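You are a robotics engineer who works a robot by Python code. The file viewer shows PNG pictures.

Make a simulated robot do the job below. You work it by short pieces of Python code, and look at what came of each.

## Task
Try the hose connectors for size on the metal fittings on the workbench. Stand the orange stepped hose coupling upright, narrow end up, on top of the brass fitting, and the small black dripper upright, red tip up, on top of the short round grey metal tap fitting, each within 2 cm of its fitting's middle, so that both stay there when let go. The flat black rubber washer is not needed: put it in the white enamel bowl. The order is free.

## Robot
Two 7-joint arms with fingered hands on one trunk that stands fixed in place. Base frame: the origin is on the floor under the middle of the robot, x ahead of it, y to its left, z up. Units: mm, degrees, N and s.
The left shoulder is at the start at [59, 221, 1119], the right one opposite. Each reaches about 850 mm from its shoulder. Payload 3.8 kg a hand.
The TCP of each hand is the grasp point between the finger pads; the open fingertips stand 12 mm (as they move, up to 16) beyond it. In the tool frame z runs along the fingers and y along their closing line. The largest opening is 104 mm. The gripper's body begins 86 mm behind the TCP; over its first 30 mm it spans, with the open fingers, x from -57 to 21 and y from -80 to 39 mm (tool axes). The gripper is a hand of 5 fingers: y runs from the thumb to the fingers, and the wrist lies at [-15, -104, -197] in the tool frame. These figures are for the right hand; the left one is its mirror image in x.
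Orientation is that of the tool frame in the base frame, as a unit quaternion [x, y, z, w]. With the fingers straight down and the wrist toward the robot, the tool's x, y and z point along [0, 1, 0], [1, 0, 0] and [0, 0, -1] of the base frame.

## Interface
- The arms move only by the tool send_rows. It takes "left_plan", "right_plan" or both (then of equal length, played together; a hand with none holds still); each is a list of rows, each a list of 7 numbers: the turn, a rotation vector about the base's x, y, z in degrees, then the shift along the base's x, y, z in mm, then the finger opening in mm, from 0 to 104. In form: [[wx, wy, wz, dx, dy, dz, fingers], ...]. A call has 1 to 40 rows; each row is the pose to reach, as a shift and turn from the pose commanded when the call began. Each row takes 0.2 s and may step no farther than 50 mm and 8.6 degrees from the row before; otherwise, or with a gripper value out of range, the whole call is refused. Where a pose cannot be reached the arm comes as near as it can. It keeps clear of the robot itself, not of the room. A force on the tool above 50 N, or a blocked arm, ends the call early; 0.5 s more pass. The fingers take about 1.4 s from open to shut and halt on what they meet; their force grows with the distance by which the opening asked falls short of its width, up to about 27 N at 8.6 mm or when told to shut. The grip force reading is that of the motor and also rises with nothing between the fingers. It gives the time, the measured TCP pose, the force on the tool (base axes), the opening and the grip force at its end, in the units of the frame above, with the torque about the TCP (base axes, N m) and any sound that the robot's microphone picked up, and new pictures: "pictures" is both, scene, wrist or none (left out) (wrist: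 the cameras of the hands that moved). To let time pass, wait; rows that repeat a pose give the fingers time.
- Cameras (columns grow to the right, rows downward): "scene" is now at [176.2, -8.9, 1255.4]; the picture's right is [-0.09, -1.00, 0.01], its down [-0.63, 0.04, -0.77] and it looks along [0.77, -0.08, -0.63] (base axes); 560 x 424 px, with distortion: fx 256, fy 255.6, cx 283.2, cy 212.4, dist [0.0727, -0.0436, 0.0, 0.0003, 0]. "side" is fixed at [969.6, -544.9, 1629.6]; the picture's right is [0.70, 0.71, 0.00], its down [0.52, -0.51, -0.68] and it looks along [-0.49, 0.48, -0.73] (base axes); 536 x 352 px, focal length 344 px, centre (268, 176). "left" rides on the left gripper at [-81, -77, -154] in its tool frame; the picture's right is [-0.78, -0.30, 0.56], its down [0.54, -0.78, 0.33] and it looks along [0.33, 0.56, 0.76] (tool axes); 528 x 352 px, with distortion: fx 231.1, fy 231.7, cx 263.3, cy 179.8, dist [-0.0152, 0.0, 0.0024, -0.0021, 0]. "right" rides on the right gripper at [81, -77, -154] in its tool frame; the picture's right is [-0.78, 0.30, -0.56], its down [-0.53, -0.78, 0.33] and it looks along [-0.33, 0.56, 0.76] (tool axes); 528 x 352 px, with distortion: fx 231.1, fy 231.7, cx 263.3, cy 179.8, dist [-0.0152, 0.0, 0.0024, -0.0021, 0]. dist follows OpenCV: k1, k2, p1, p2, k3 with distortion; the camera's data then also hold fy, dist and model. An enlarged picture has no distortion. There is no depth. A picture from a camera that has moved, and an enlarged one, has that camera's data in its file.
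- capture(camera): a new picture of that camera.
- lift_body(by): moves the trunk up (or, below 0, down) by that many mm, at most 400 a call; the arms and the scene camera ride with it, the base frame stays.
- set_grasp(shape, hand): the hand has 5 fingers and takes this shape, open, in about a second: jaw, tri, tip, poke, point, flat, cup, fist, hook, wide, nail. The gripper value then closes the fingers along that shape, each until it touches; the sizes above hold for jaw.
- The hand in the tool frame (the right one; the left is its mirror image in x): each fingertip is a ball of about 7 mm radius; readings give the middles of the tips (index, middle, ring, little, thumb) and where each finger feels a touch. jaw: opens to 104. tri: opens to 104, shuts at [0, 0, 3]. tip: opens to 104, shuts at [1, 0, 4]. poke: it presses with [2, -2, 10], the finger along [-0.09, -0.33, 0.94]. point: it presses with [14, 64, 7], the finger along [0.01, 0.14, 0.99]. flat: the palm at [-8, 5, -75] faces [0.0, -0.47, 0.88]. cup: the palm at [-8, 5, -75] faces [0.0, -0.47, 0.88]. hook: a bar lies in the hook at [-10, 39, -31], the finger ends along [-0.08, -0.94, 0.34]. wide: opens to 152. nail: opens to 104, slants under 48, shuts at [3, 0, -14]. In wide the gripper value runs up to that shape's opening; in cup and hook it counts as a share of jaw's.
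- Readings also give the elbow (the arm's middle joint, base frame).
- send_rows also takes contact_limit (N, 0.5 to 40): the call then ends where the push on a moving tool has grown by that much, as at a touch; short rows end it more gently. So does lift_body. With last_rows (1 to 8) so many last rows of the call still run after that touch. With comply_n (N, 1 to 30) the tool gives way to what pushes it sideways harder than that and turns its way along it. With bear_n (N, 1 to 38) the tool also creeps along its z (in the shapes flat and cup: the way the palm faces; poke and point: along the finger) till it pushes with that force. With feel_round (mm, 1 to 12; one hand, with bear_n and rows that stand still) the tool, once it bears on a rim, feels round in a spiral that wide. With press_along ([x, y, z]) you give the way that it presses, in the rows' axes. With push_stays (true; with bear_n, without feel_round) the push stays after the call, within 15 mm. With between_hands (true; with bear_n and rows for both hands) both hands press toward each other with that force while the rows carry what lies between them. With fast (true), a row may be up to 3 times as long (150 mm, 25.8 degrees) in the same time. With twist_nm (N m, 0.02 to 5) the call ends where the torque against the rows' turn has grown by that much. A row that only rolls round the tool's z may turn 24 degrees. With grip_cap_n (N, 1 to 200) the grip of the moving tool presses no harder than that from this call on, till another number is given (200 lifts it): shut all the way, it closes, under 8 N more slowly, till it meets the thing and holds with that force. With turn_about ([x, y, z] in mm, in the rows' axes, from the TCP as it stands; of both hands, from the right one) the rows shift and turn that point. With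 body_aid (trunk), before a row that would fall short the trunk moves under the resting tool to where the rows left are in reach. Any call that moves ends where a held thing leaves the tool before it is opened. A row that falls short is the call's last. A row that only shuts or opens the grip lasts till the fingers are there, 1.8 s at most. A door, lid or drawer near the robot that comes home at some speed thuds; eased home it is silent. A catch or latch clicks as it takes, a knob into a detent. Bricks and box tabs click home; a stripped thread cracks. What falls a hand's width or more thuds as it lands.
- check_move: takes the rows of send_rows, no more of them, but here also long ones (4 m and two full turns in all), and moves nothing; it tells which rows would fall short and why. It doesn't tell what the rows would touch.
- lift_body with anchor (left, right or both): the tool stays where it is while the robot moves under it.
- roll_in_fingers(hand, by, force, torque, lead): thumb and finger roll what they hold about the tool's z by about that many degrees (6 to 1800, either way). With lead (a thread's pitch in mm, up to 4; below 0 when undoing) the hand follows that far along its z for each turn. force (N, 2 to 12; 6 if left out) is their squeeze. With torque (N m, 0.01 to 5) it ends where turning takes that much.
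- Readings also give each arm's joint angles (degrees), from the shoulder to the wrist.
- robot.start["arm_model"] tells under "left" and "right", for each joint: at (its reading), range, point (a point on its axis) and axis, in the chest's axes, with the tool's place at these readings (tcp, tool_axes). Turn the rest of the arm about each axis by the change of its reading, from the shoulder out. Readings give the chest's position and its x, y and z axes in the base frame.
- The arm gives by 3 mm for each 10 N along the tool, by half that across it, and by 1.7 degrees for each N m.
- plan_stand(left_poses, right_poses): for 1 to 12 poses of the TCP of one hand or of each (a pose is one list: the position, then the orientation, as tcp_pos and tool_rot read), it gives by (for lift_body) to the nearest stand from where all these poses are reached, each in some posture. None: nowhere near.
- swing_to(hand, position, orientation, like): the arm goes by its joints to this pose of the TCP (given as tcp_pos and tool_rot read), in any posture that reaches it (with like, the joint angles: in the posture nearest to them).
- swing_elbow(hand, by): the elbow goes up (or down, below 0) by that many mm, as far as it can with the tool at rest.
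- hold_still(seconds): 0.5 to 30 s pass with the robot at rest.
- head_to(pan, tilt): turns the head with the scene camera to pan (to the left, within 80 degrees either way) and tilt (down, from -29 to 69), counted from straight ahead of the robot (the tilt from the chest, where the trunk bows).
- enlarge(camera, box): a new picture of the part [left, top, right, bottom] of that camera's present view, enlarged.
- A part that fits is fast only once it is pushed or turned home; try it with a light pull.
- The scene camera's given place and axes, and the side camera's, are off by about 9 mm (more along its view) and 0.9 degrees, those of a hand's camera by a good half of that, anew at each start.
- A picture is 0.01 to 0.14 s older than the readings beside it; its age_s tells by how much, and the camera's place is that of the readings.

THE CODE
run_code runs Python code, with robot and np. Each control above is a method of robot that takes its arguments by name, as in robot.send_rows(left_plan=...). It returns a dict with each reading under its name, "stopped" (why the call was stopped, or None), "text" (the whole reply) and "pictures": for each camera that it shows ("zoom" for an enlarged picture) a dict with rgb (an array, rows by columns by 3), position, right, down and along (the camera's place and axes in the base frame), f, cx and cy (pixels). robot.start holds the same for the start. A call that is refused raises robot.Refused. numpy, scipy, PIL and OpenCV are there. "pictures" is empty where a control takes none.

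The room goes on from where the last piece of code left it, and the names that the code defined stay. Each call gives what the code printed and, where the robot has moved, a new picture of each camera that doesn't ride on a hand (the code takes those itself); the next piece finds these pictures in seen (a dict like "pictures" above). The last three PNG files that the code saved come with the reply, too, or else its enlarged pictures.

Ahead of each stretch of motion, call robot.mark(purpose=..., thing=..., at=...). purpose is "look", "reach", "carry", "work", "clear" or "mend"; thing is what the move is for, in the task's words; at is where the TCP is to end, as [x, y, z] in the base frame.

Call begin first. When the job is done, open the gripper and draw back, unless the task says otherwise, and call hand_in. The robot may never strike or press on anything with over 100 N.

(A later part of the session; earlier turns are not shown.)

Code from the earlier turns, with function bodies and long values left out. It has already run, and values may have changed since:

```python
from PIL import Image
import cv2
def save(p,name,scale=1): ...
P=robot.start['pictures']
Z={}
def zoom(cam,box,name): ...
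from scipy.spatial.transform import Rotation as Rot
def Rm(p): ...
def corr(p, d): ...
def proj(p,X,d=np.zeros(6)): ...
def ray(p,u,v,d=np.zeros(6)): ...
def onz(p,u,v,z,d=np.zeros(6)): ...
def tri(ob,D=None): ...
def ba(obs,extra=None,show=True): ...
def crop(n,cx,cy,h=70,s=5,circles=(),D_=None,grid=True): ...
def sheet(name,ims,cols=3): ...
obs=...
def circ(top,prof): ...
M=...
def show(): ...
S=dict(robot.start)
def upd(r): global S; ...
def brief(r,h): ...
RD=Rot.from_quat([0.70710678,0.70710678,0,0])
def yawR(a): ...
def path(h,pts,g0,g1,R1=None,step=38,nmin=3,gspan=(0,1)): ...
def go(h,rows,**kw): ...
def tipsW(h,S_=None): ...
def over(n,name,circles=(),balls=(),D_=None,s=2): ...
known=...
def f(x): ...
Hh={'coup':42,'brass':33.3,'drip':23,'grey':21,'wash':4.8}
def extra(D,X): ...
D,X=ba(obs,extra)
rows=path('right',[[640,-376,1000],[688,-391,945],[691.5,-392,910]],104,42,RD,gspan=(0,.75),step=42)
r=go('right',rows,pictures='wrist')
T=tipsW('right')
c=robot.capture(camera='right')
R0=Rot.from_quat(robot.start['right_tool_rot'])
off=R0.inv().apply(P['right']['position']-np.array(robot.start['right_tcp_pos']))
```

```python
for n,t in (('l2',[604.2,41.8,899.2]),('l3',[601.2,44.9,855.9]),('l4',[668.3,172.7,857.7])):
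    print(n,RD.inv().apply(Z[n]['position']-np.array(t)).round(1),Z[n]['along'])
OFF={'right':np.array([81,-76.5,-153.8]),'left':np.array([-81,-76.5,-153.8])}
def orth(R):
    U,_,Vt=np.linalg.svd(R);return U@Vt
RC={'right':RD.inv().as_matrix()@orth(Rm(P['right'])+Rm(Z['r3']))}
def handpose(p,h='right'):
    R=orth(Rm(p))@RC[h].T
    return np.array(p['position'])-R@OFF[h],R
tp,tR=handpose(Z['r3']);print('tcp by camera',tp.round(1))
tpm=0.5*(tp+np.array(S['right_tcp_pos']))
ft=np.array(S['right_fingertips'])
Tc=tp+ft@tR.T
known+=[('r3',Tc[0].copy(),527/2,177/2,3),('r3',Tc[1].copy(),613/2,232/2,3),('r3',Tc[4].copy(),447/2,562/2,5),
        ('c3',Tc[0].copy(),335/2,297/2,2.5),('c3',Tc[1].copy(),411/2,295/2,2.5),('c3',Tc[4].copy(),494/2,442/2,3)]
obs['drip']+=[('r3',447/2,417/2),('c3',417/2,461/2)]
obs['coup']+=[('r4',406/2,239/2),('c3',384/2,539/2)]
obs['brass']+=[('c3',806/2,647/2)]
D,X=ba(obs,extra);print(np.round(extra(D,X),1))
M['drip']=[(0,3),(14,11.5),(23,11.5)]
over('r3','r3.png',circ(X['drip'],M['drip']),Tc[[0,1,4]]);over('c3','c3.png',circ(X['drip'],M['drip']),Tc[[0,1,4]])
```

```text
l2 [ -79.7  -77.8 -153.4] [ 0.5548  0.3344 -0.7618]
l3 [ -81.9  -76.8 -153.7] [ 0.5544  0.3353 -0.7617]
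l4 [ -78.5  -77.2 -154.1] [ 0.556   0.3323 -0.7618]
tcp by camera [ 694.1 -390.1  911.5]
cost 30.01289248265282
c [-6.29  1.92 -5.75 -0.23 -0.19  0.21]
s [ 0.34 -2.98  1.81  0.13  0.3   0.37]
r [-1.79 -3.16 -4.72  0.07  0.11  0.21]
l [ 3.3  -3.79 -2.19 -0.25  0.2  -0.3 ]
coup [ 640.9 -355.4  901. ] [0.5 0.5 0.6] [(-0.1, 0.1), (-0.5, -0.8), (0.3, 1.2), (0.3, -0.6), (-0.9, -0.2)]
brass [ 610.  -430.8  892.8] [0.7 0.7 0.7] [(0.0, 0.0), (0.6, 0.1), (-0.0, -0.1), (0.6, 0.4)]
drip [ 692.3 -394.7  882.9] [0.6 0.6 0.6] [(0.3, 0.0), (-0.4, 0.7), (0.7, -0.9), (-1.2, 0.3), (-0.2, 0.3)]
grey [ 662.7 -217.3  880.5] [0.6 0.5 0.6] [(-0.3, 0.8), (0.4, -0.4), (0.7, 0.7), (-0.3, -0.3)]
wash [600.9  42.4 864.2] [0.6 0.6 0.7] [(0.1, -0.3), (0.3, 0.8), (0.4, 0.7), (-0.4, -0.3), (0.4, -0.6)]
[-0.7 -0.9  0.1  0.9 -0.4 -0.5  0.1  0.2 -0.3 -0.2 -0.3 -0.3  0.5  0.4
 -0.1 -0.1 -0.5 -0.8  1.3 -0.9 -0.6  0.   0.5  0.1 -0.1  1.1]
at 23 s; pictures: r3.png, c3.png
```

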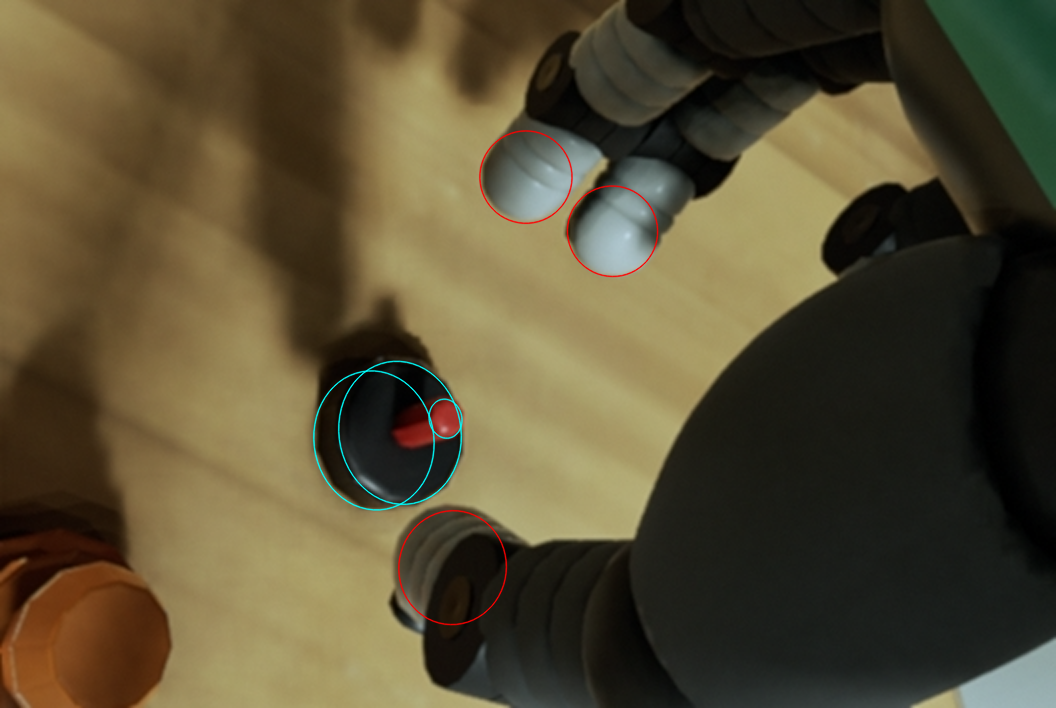

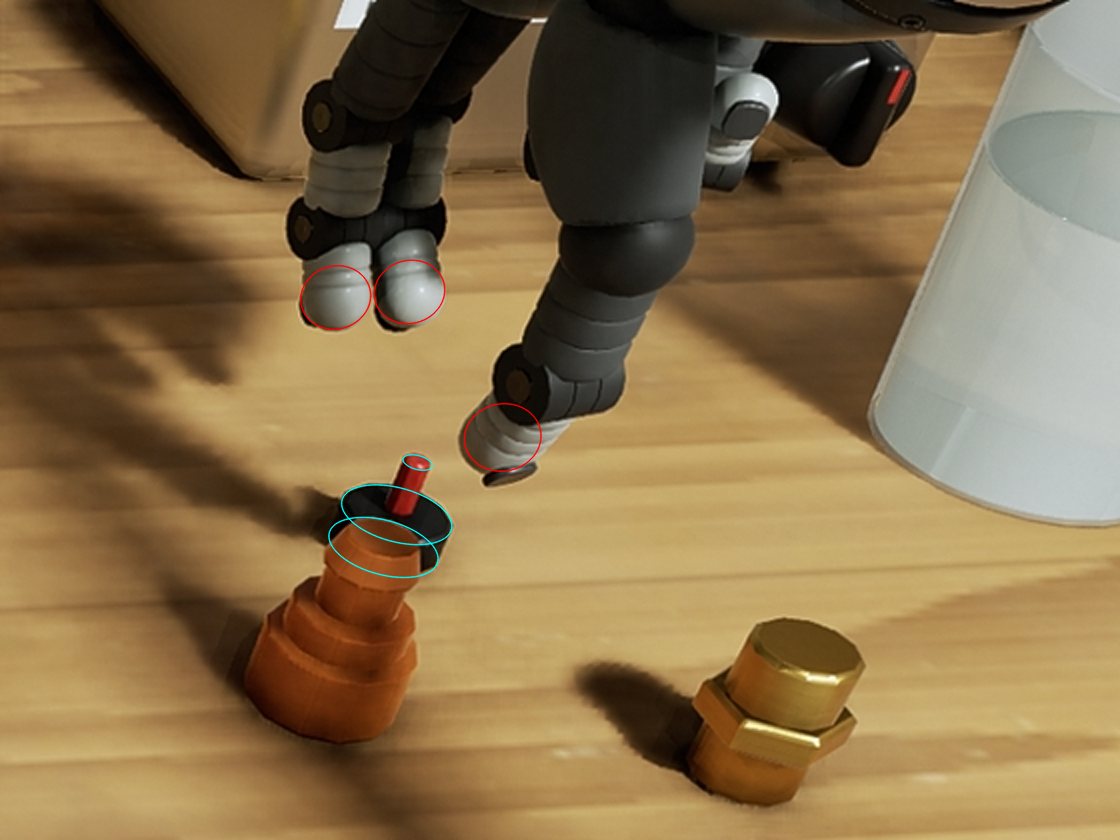

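```python
rows=[[0,0,0,-1.2,-2.1,-7,40],[0,0,0,-2.4,-4.0,-19,37],[0,0,0,-2.5,-4.2,-30,36],[0,0,0,-2.5,-4.2,-35.5,36]]
r=go('right',rows)
r=go('right',[[0,0,0,0,0,-z,36] for z in (1.5,3,4.5,6,7.5)],contact_limit=2)
zoom('right',[220,165,310,285],'r5');tp,tR=handpose(Z['r5']);print(tp)
Tc=tp+np.array(S['right_fingertips'])@tR.T
over('r5','r5.png',circ(X['drip'],M['drip']),Tc[[0,1,4]])
zoom('scene',[385,160,455,222],'c5');save(Z['c5'],'c5.png',2)
```

```text
t 24.1 stopped None
  tcp_pos [689.9, -396.5, 876.2]
  tool_rot [0.708, 0.706, 0.001, 0.0]
  force [0.5, 0.4, -0.5]
  moment [0.03, -0.01, 0.01]
  gripper_width 33.9
  grasp_force 0.0
  fingertips [[9.4, 24.8, 4.1], [-8.4, 25.0, 4.6], [-24.4, -7.2, -56.4], [-36.6, -8.1, -62.8], [-0.3, -26.0, 3.2]]
  joint angles [67.0, 43.3, -36.2, 62.6, 52.3, -66.0, 4.1]
  elbow [261.9, -409.1, 1017.6]
t 25.7 stopped stopped in row 5 (right hand): the force on the tool changed by as much as was asked; the commanded pose now lies on the row's line, as far along as the tool got
  tcp_pos [690.1, -396.6, 872.2]
  tool_rot [0.708, 0.706, 0.0, 0.0]
  force [-0.2, 0.1, 1.2]
  moment [0.01, 0.0, 0.0]
  gripper_width 37.4
  grasp_force 0.0
  fingertips [[8.8, 24.3, 3.1], [-8.7, 23.6, 2.9], [-24.4, -7.2, -56.4], [-36.6, -8.1, -62.8], [-0.3, -26.0, 3.2]]
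  joint angles [66.7, 43.1, -36.2, 62.3, 52.2, -65.6, 4.0]
  elbow [261.0, -408.1, 1014.5]
  right_touch [None, None, None, None, [3.8, -30.3, 10.7]]
[ 690.03610383 -396.29231722  870.81454323]
at 26 s; pictures: scene, side, r5.png, c5.png
```

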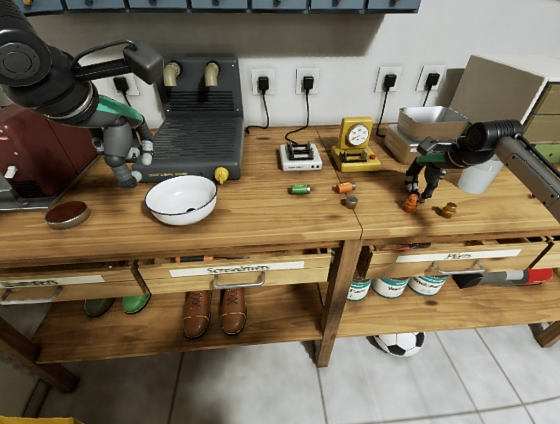

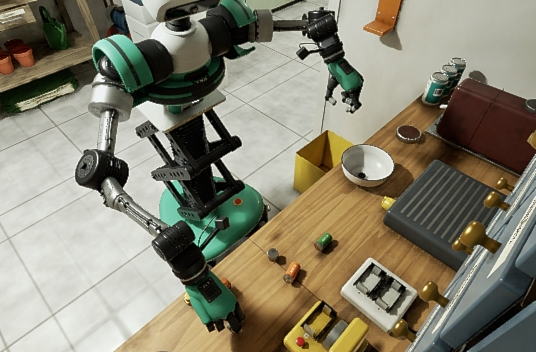

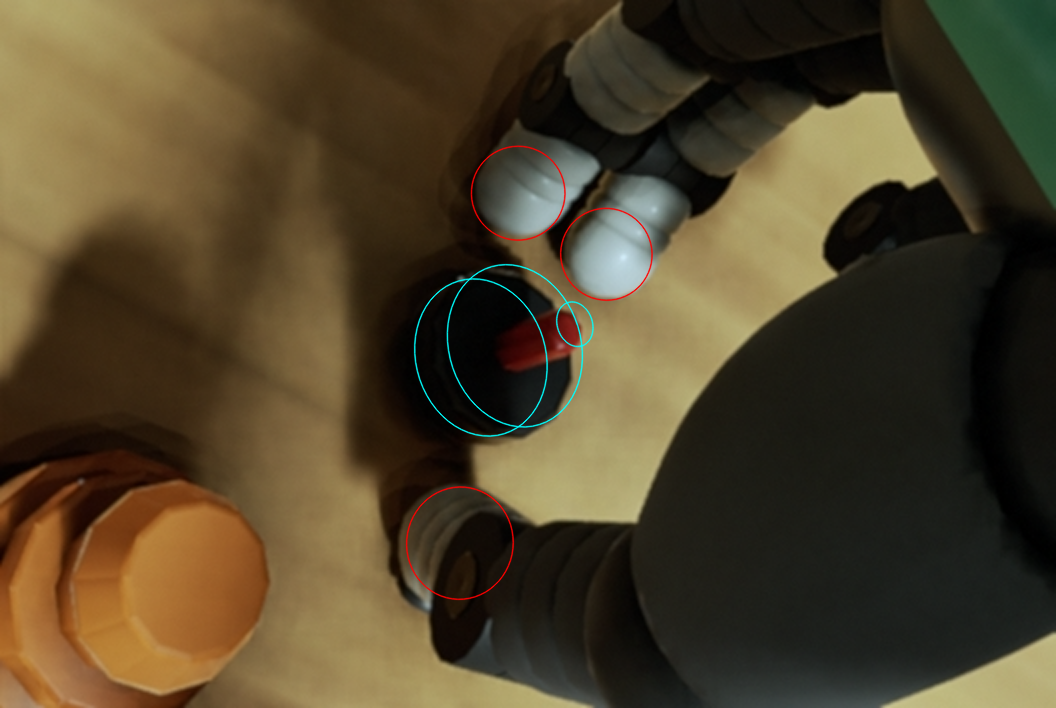

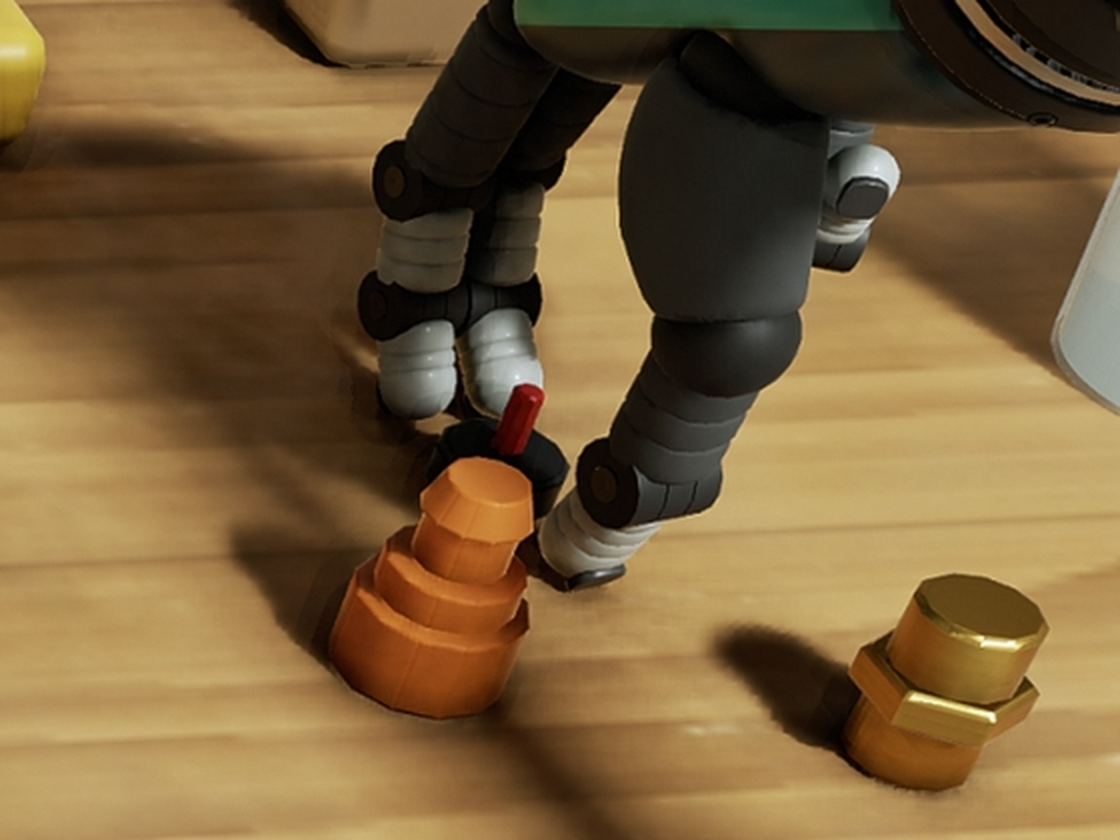

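```python
r=go('right',[[0,0,0,0.5,1.0,0,0]]*2,grip_cap_n=5)
zoom('right',[220,165,310,285],'r6');tp,tR=handpose(Z['r6']);print(tp)
def bright(n,name,g=0.55,s=2):
    im=(255*(Z[n]['rgb']/255.)**g).astype(np.uint8);Image.fromarray(cv2.resize(im,None,fx=s,fy=s,interpolation=cv2.INTER_CUBIC)).save(name)
bright('r6','r6.png')
zoom('scene',[385,160,455,222],'c6');bright('c6','c6.png')
```

```text
t 26.5 stopped None
  tcp_pos [690.0, -396.4, 872.6]
  tool_rot [0.708, 0.706, 0.0, 0.0]
  force [-1.0, 0.4, 1.7]
  moment [-0.01, 0.04, 0.0]
  gripper_width 17.9
  grasp_force 0.0
  fingertips [[9.2, 17.4, 3.5], [-8.9, 14.3, 3.9], [-24.4, -7.2, -56.4], [-36.6, -8.1, -62.8], [-0.1, -18.6, 3.3]]
  joint angles [66.7, 43.1, -36.2, 62.4, 52.2, -65.7, 4.0]
  elbow [261.0, -408.1, 1014.5]
  right_touch [[5.8, 10.6, 4.1], [-7.8, 11.0, 7.2], None, None, [3.0, -18.5, 9.1]]
[ 689.90452921 -396.1606318   871.1318291 ]
at 27 s; pictures: scene, side, r6.png, c6.png
```

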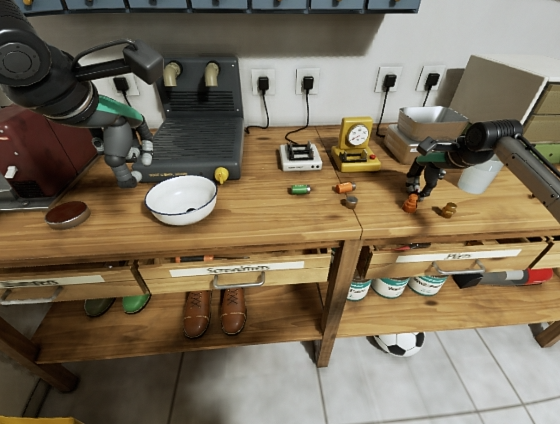

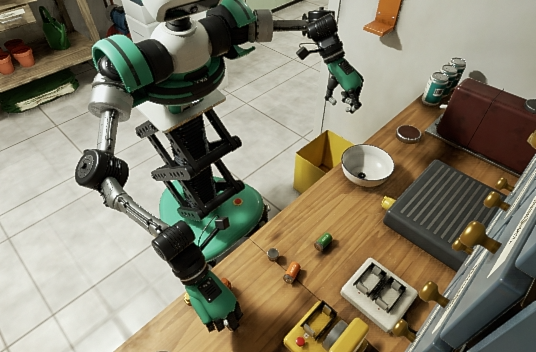

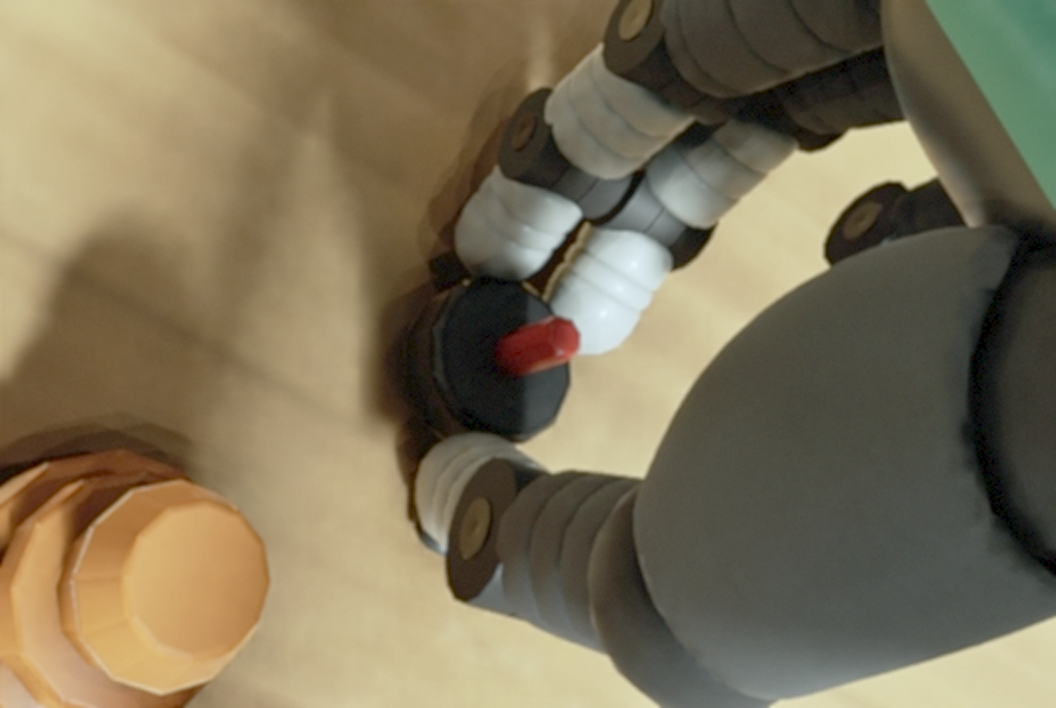

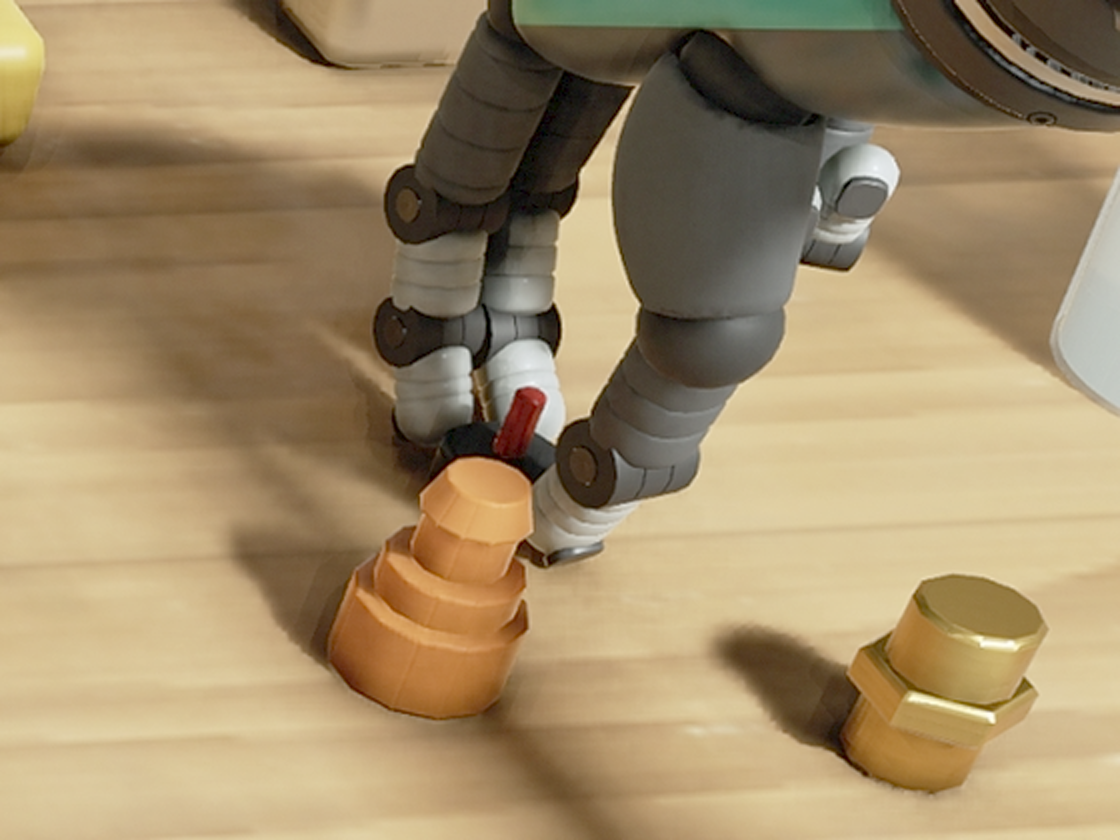

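```python
robot.mark(purpose='carry',thing='small black dripper',at=[662.5,-219,893])
r=go('right',[[0,0,0,0,0,z,0] for z in (0.5,2,8,16,26)])
zoom('right',[220,165,310,285],'r7');tp,tR=handpose(Z['r7']);print(tp)
bright('r7','r7.png',.7)
zoom('scene',[385,150,455,212],'c7');bright('c7','c7.png',.7)
```

```text
t 28.1 stopped None
  tcp_pos [688.7, -396.1, 897.8]
  tool_rot [0.708, 0.706, 0.0, 0.0]
  force [-0.5, -0.9, 0.7]
  moment [-0.05, 0.0, -0.01]
  gripper_width 15.0
  grasp_force 3.4
  fingertips [[8.9, 14.8, 4.1], [-7.6, 13.5, 4.2], [-25.3, -5.5, -61.3], [-35.6, -6.4, -67.1], [0.1, -17.6, 2.2]]
  joint angles [68.9, 43.5, -35.7, 63.2, 52.3, -68.7, 4.2]
  elbow [264.0, -409.3, 1024.0]
  right_touch [[7.8, 10.4, 3.5], [-4.9, 8.0, 3.8], None, None, [0.9, -12.2, 3.3]]
[ 689.31265659 -395.70806922  898.51054619]
at 28 s; pictures: scene, side, r7.png, c7.png
```

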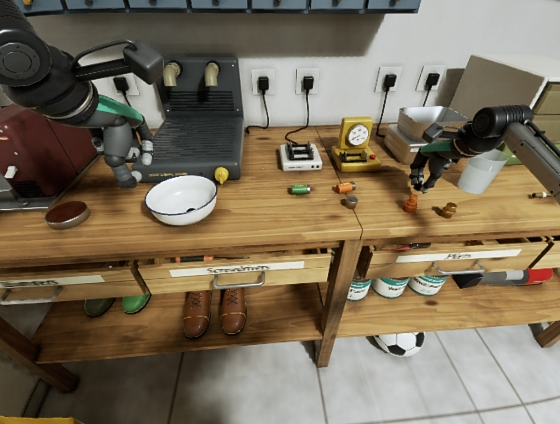

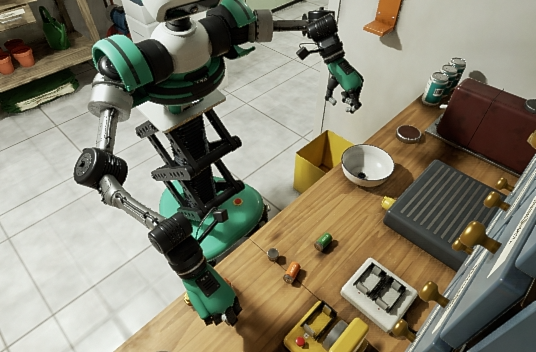

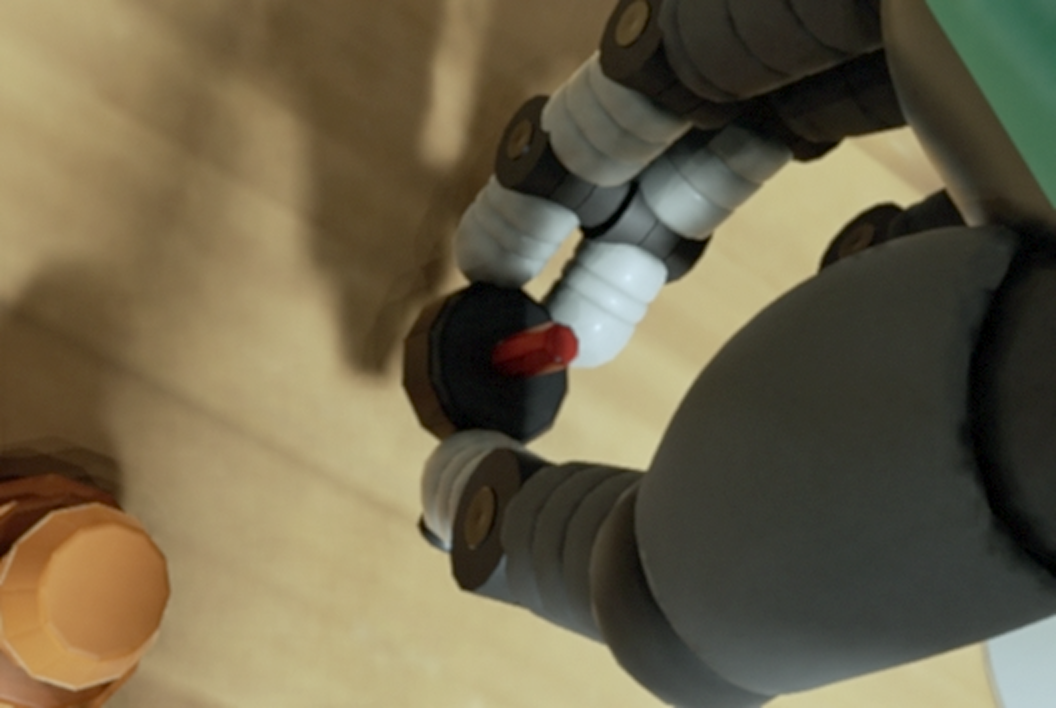

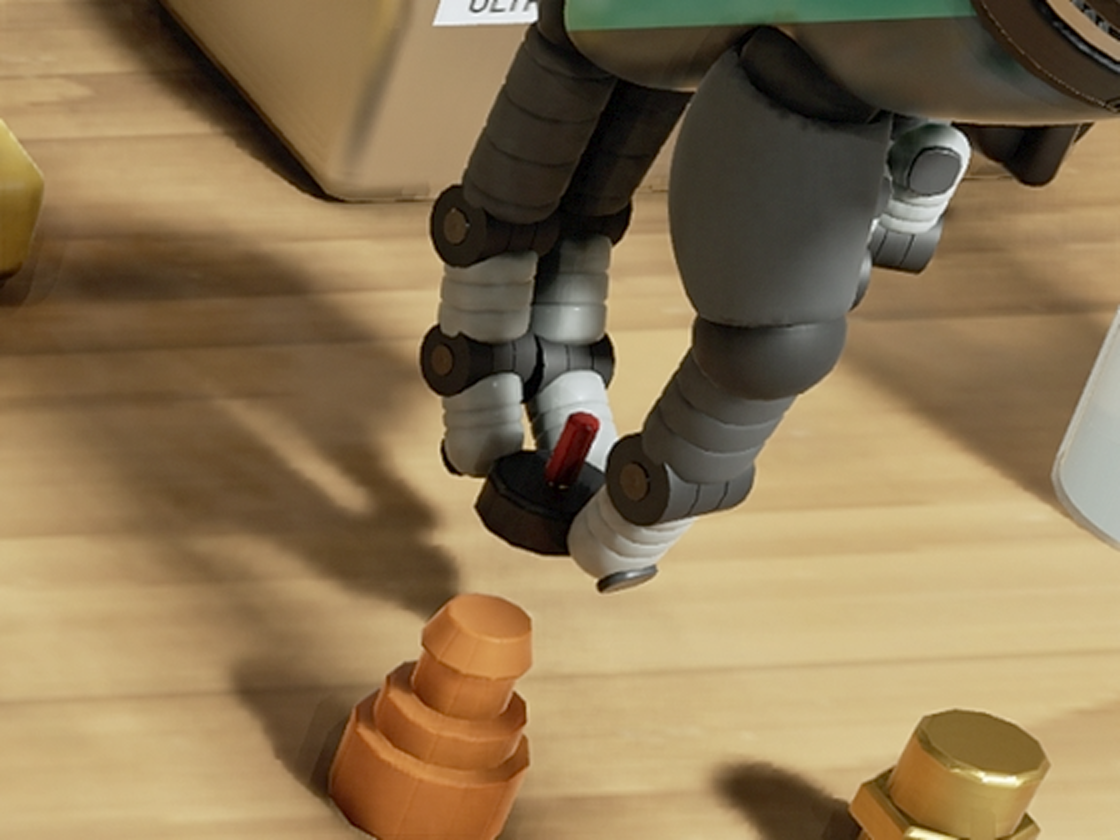

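```python
rows=path('right',[[689,-385,925],[678,-300,937],[664,-226,925],[663,-219.8,906]],0,0,RD,step=30)
print(len(rows),robot.check_move(right_plan=rows)['text'])
r=go('right',rows)
zoom('right',[205,170,295,280],'r8');tp,tR=handpose(Z['r8']);print(tp)
M['grey']=[(0,14),(9,14),(21,12)]
over('r8','r8.png',circ(X['grey'],M['grey']))
zoom('scene',[320,160,390,222],'c8');over('c8','c8.png',circ(X['grey'],M['grey']))
zoom('side',[235,215,325,275],'s8');over('s8','s8.png',circ(X['grey'],M['grey']))
```

```text
10 every row is in reach
right fingertips at the last pose, as now bent (base frame): [[679.0, -210.0, 902.0], [677.0, -227.0, 902.0], [658.0, -244.0, 967.0], [657.0, -255.0, 973.0], [646.0, -219.0, 903.0]]
t 30.0 stopped stopped in row 8 (right hand): the held thing left the tool; the commanded pose is now the measured one
  tcp_pos [678.2, -278.7, 937.7]
  tool_rot [0.708, 0.706, 0.001, -0.001]
  force [0.3, -0.5, -0.1]
  moment [-0.01, -0.03, 0.0]
  gripper_width 2.7
  grasp_force 0.1
  fingertips [[9.5, 9.9, 4.0], [-9.2, 5.7, 4.0], [-25.6, -7.3, -55.9], [-36.3, -8.2, -61.8], [-0.1, -9.8, 3.1]]
  joint angles [70.7, 38.9, -39.8, 78.2, 45.6, -78.4, 21.6]
  elbow [281.4, -390.9, 1019.4]
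[ 679.45792704 -277.73358092  936.63856515]
at 30 s; pictures: scene, side, r8.png, c8.png, s8.png
```

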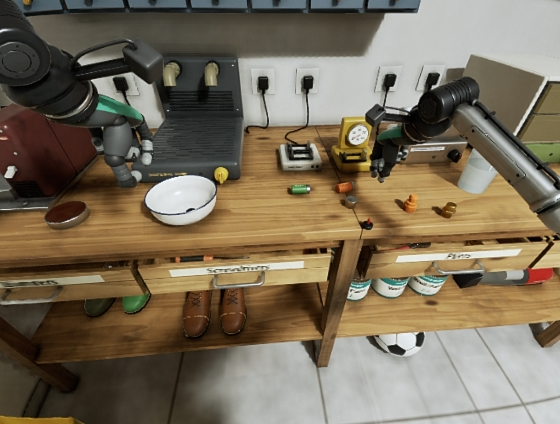

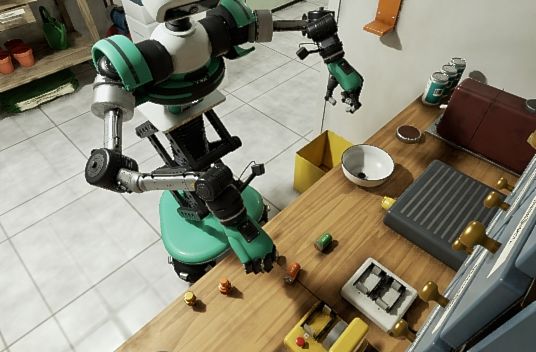

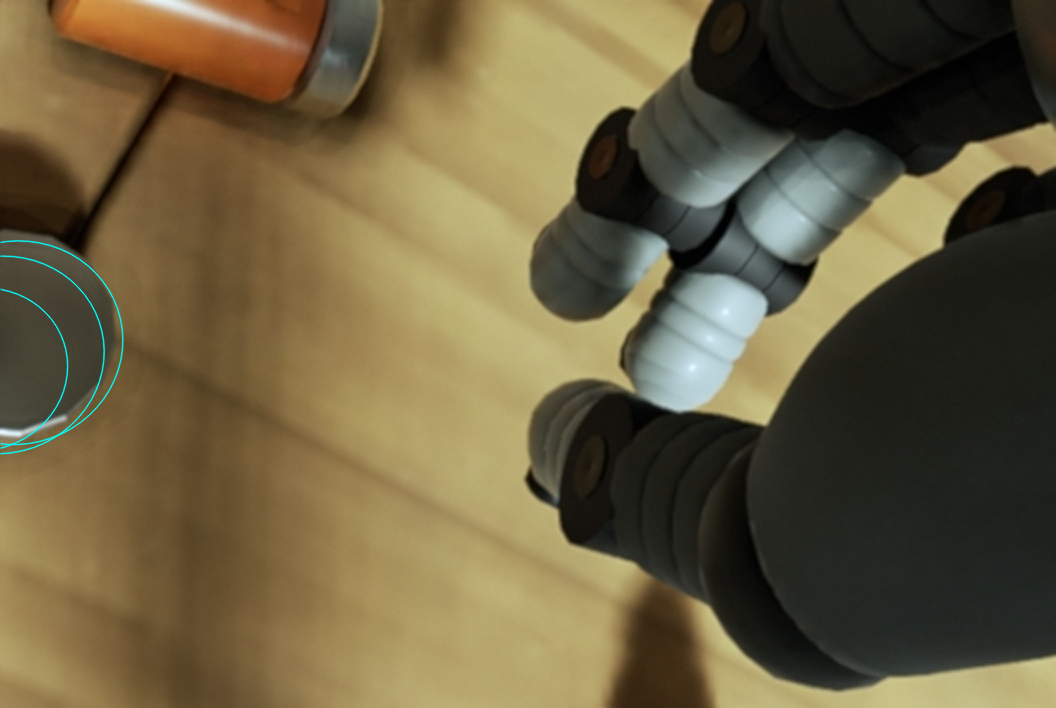

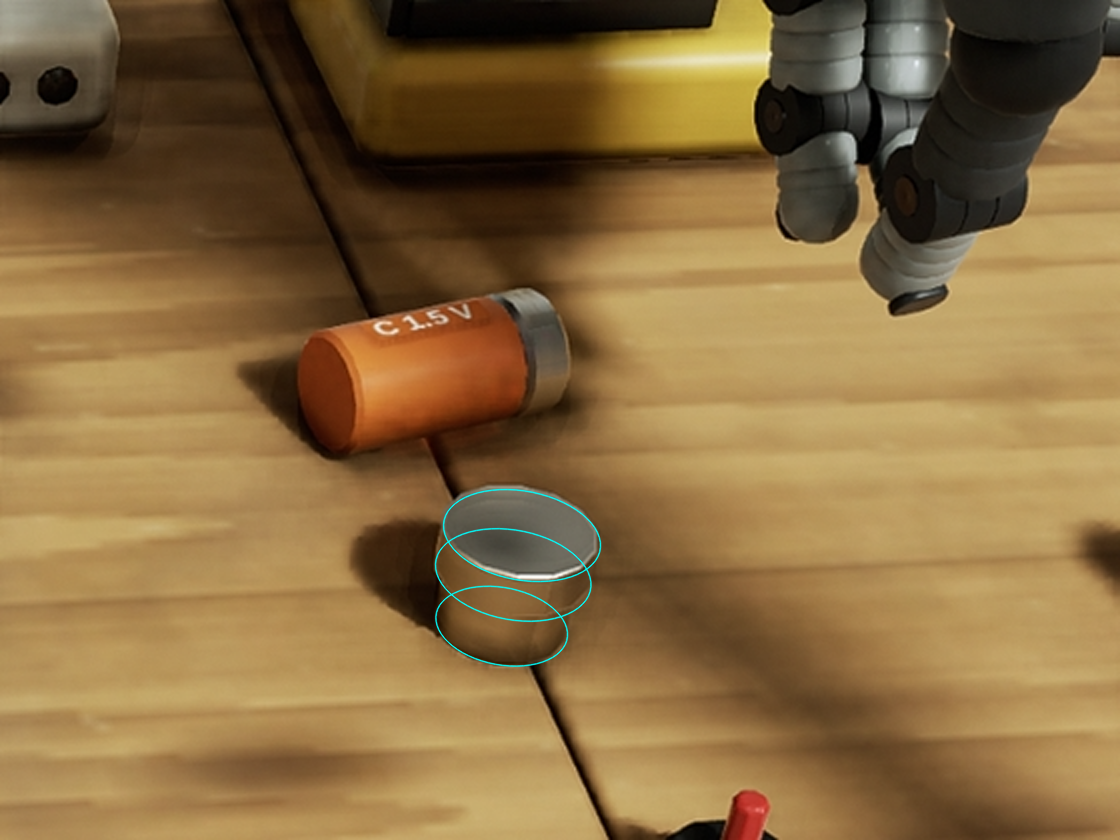

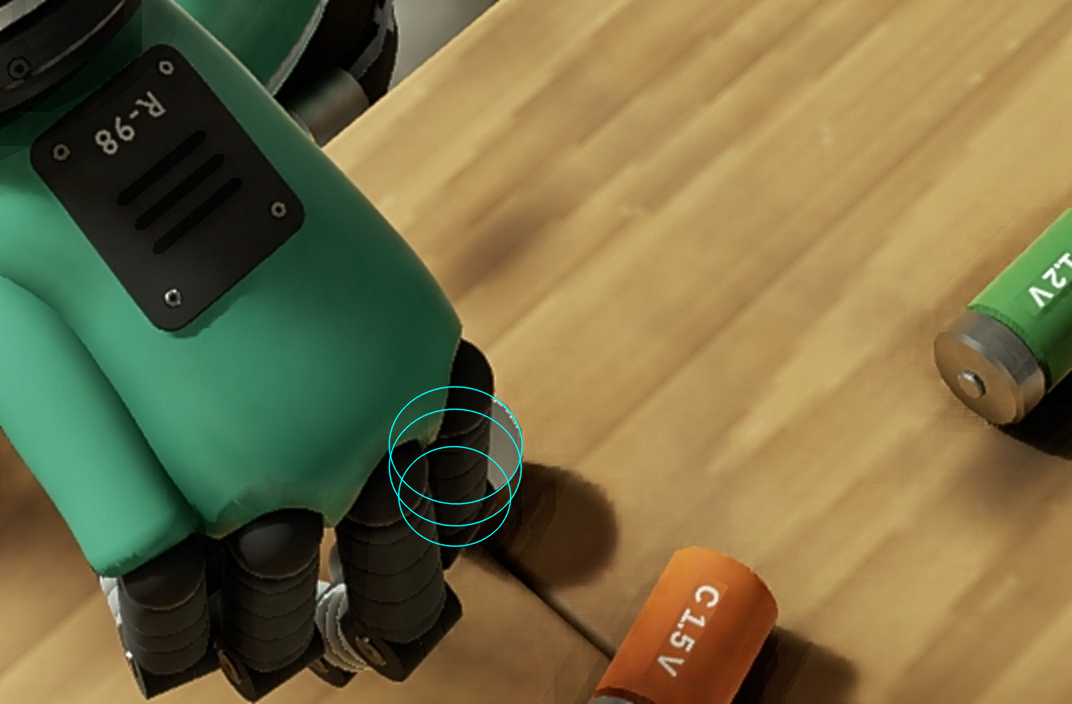

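```python
print(r['text'][:300]);print(r['text'][-500:])
zoom('scene',[333,192,403,252],'c9');bright('c9','c9.png',.8)
c=robot.capture(camera='right');save(c['pictures']['right'],'r.png',2)
zoom('scene',[390,180,475,235],'c10');over('c10','c10.png',circ(X['coup'],M['coup'])+circ(X['brass'],M['brass']))
```

```text
t: 30.0
left_tcp_pos: [541.6, 181.6, 1039.9]
left_tool_rot: [0.707, 0.707, 0.0, 0.001]
left_force: [0.4, 0.5, 0.4]
left_moment: [0.01, 0.0, 0.02]
left_gripper_width: 33.9
left_grasp_force: 0.1
left_shape: nail
left_fingertips: [[-2.5, 23.5, -13.8], [9.1, -3.8, -47.4], [24.8, -6.9, -55.8], [36.0, -7.
-8.2, -61.8], [-0.1, -9.8, 3.1]]
right_joint angles: [70.7, 38.9, -39.8, 78.2, 45.6, -78.4, 21.6]
right_elbow: [281.4, -390.9, 1019.4]
right joints allow a turn about the tool's z of: [90.0, -70.0]
trunk travel left (down, up): [-200.0, 257.0]
chest position: [20.6, -1.0, 1124.7]
chest axes: [[0.9849, 0.0001, -0.1732], [0.0, 1.0, 0.0008], [0.1732, -0.0007, 0.9849]]
head pan, tilt: [-5.0, 29.4]
stopped in row 8 (right hand): the held thing left the tool; the commanded pose is now the measured one
at 30 s; pictures: c9.png, r.png, c10.png
```

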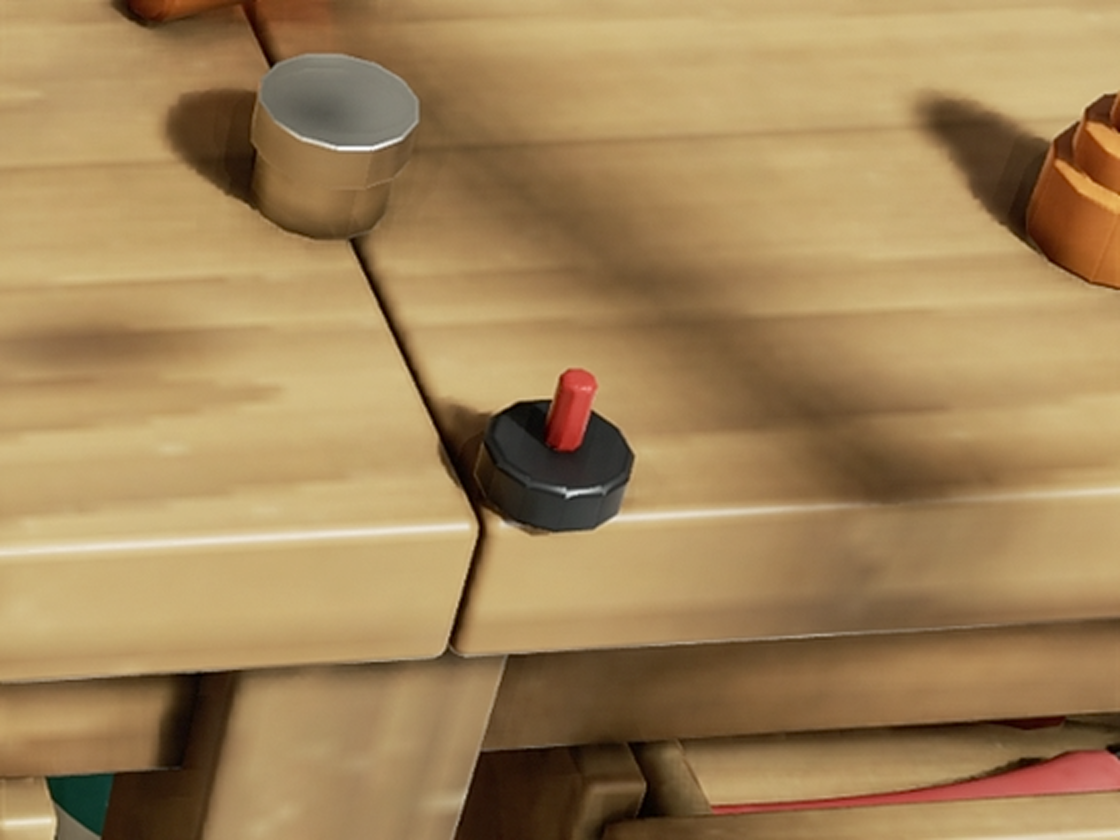

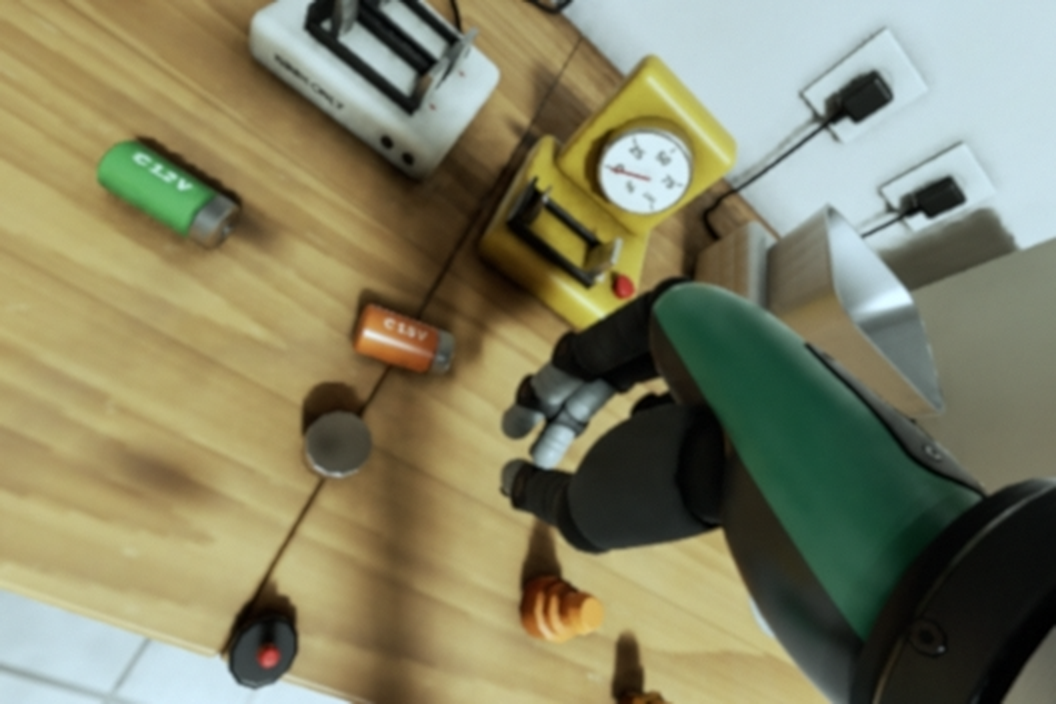

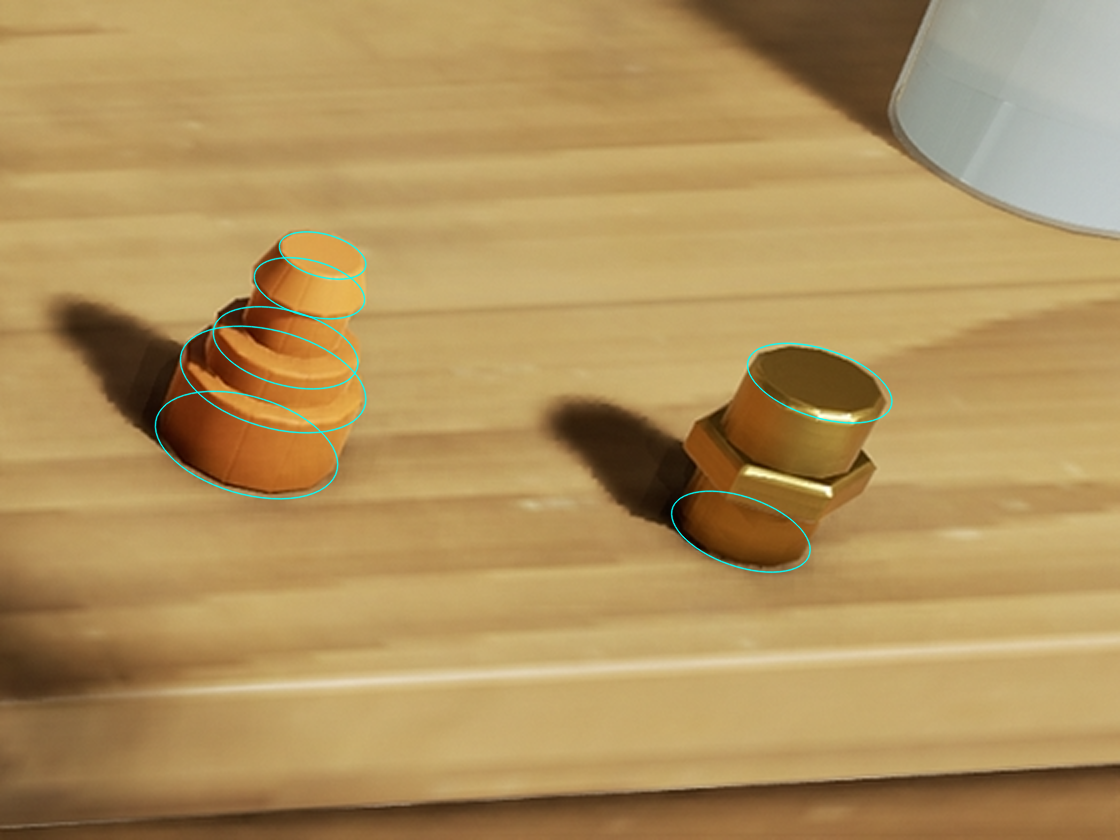

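```python
zoom('right',[85,290,178,352],'r9');bright('r9','r9.png',.7)
zoom('right',[125,190,215,255],'r10');bright('r10','r10.png',.8)
pin=tri([('c9',577/2,378/2),('r9',0,0)],D) if False else None
print('pin by scene',onz(Z['c9'],577/2,378/2,882.5,D['c']).round(1))
print('grey by scene',onz(Z['c9'],339/2,101/2,880.5,D['c']).round(1))
for u,v in ((100,548),(440,528),(700,513),(1000,496)):print('edge',onz(Z['c9'],u/2,v/2,858.5,D['c']).round(1))
# earlier hold
a=tri([('r7',561/2,344/2),('c7',585/2,420/2)],D);b=tri([('r7',508/2,358/2),('c7',561/2,482/2)],D)
tp7,tR7=handpose(Z['r7']);print('pin top, pin foot in tool',((a-tp7)@tR7).round(1),((b-tp7)@tR7).round(1))
```

```text
pin by scene [ 585.7 -232.7  882.5]
grey by scene [ 663.7 -217.4  880.5]
edge [ 577.4 -156.6  858.5]
edge [ 577.8 -212.7  858.5]
edge [ 578.1 -256.1  858.5]
edge [ 578.4 -306.8  858.5]
pin top, pin foot in tool [  1.9  -1.  -11.1] [1.  0.1 3.2]
at 30 s; pictures: r9.png, r10.png
```

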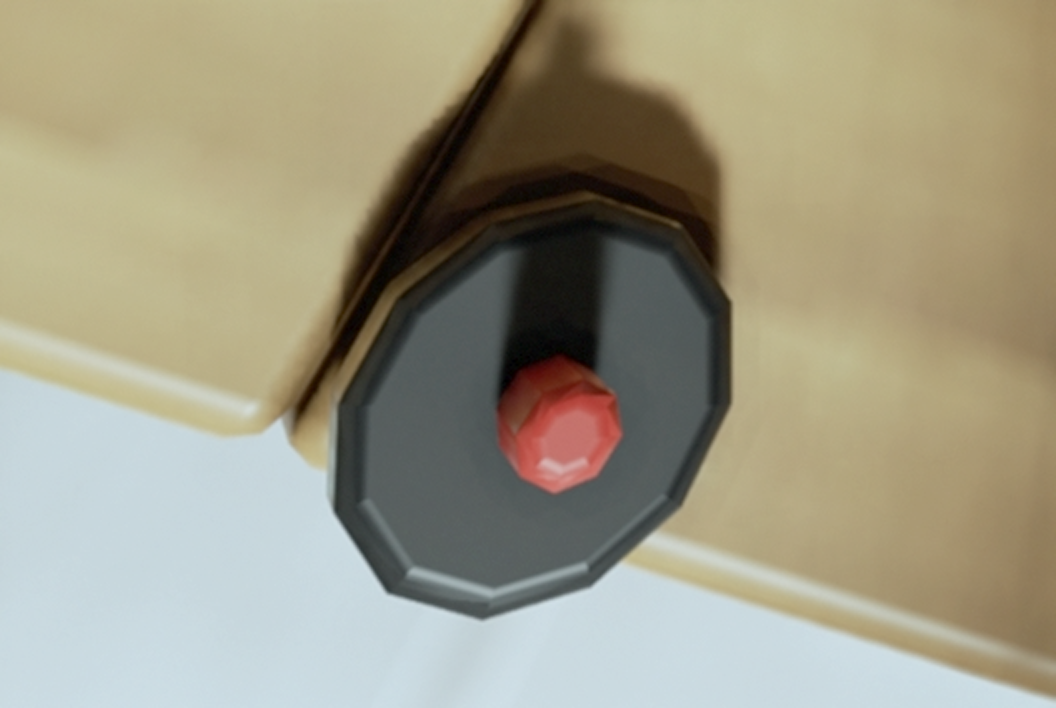

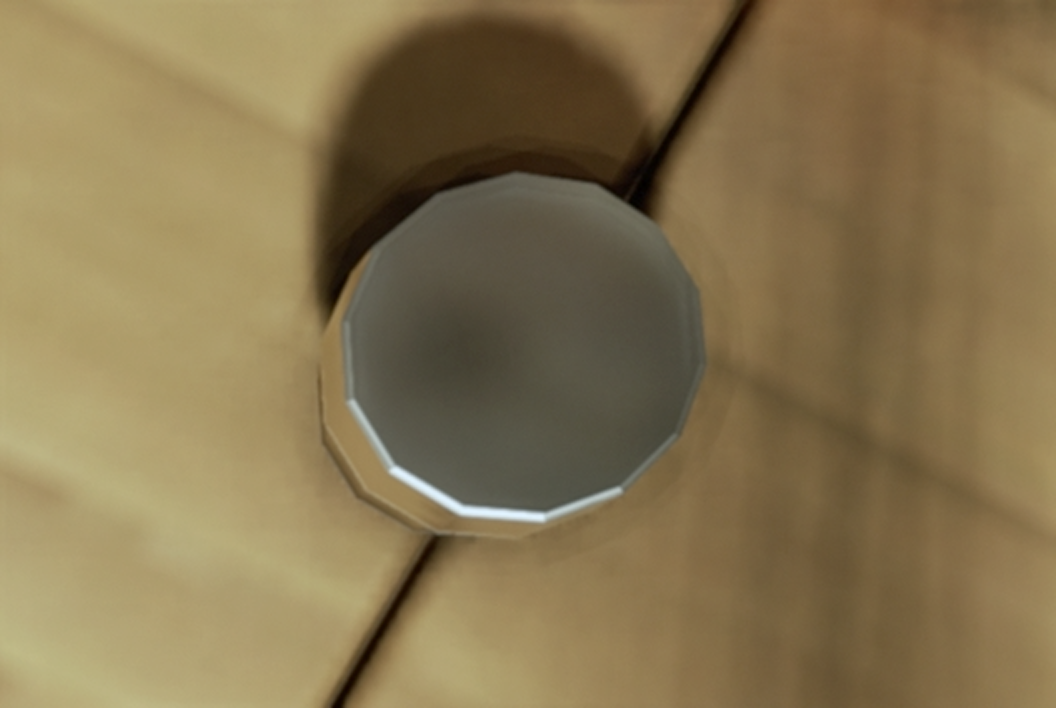

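```python
dp=tri([('c9',577/2,378/2),('r9',568/2,432/2)],D);print('pin top',dp.round(1),onz(Z['r9'],568/2,432/2,882.5,D['r']).round(1))
gp=tri([('c9',339/2,101/2),('r10',525/2,347/2)],D);print('grey',gp.round(1),onz(Z['r10'],525/2,347/2,880.5,D['r']).round(1))
robot.mark(purpose='mend',thing='small black dripper',at=[585,-233,880])
r=upd(robot.set_grasp(shape='tip',hand='right'));brief(r,'right')
rows=path('right',[[630,-255,940],[590,-235,925],[585,-233,903]],104,24,RD,step=24,gspan=(0,.85))
print(len(rows),robot.check_move(right_plan=rows)['text'])
r=go('right',rows)
zoom('right',[220,180,310,270],'r11');tp,tR=handpose(Z['r11']);print(tp)
Tc=tp+np.array(S['right_fingertips'])@tR.T
over('r11','r11.png',circ(dp,M['drip']),Tc[[0,4]])
zoom('scene',[338,180,408,242],'c11');over('c11','c11.png',circ(dp,M['drip']),Tc[[0,4]])
zoom('side',[215,215,290,275],'s11');over('s11','s11.png',circ(dp,M['drip']),Tc[[0,4]])
```

```text
pin top [ 584.8 -232.1  883.3] [ 584.8 -232.1  882.5]
grey [ 662.3 -216.1  881.7] [ 662.9 -215.7  880.5]
t 30.9 stopped None
  tcp_pos [678.2, -278.6, 937.9]
  tool_rot [0.708, 0.706, 0.0, 0.0]
  force [0.3, -0.4, 0.6]
  moment [-0.02, 0.02, 0.0]
  gripper_width 96.5
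  grasp_force 0.1
  fingertips [[0.8, 57.0, 3.1], [-8.8, -5.5, -43.8], [-25.0, -6.8, -56.2], [-35.7, -7.8, -61.8], [-0.3, -56.5, 1.3]]
  joint angles [70.7, 38.9, -39.8, 78.2, 45.6, -78.3, 21.5]
  elbow [281.4, -390.9, 1019.4]
8 every row is in reach
right fingertips at the last pose, as now bent (base frame): [[641.0, -231.0, 898.0], [578.0, -241.0, 946.0], [577.0, -257.0, 956.0], [576.0, -268.0, 963.0], [526.0, -232.0, 899.0]]
t 33.1 stopped None
  tcp_pos [582.7, -234.0, 901.0]
  tool_rot [0.708, 0.706, 0.001, 0.0]
  force [-0.7, -0.7, -0.8]
  moment [0.0, -0.01, -0.01]
  gripper_width 22.8
  grasp_force 0.0
  fingertips [[0.3, 18.3, 4.2], [-9.0, -3.5, -48.0], [-24.5, -7.2, -55.4], [-35.7, -7.8, -61.8], [0.4, -17.3, 2.3]]
  joint angles [55.6, 48.5, -37.9, 106.5, 43.1, -82.2, 37.4]
  elbow [223.9, -429.6, 989.7]
[ 582.03150714 -231.9982568   901.35914268]
at 33 s; pictures: scene, side, r11.png, c11.png, s11.png
```

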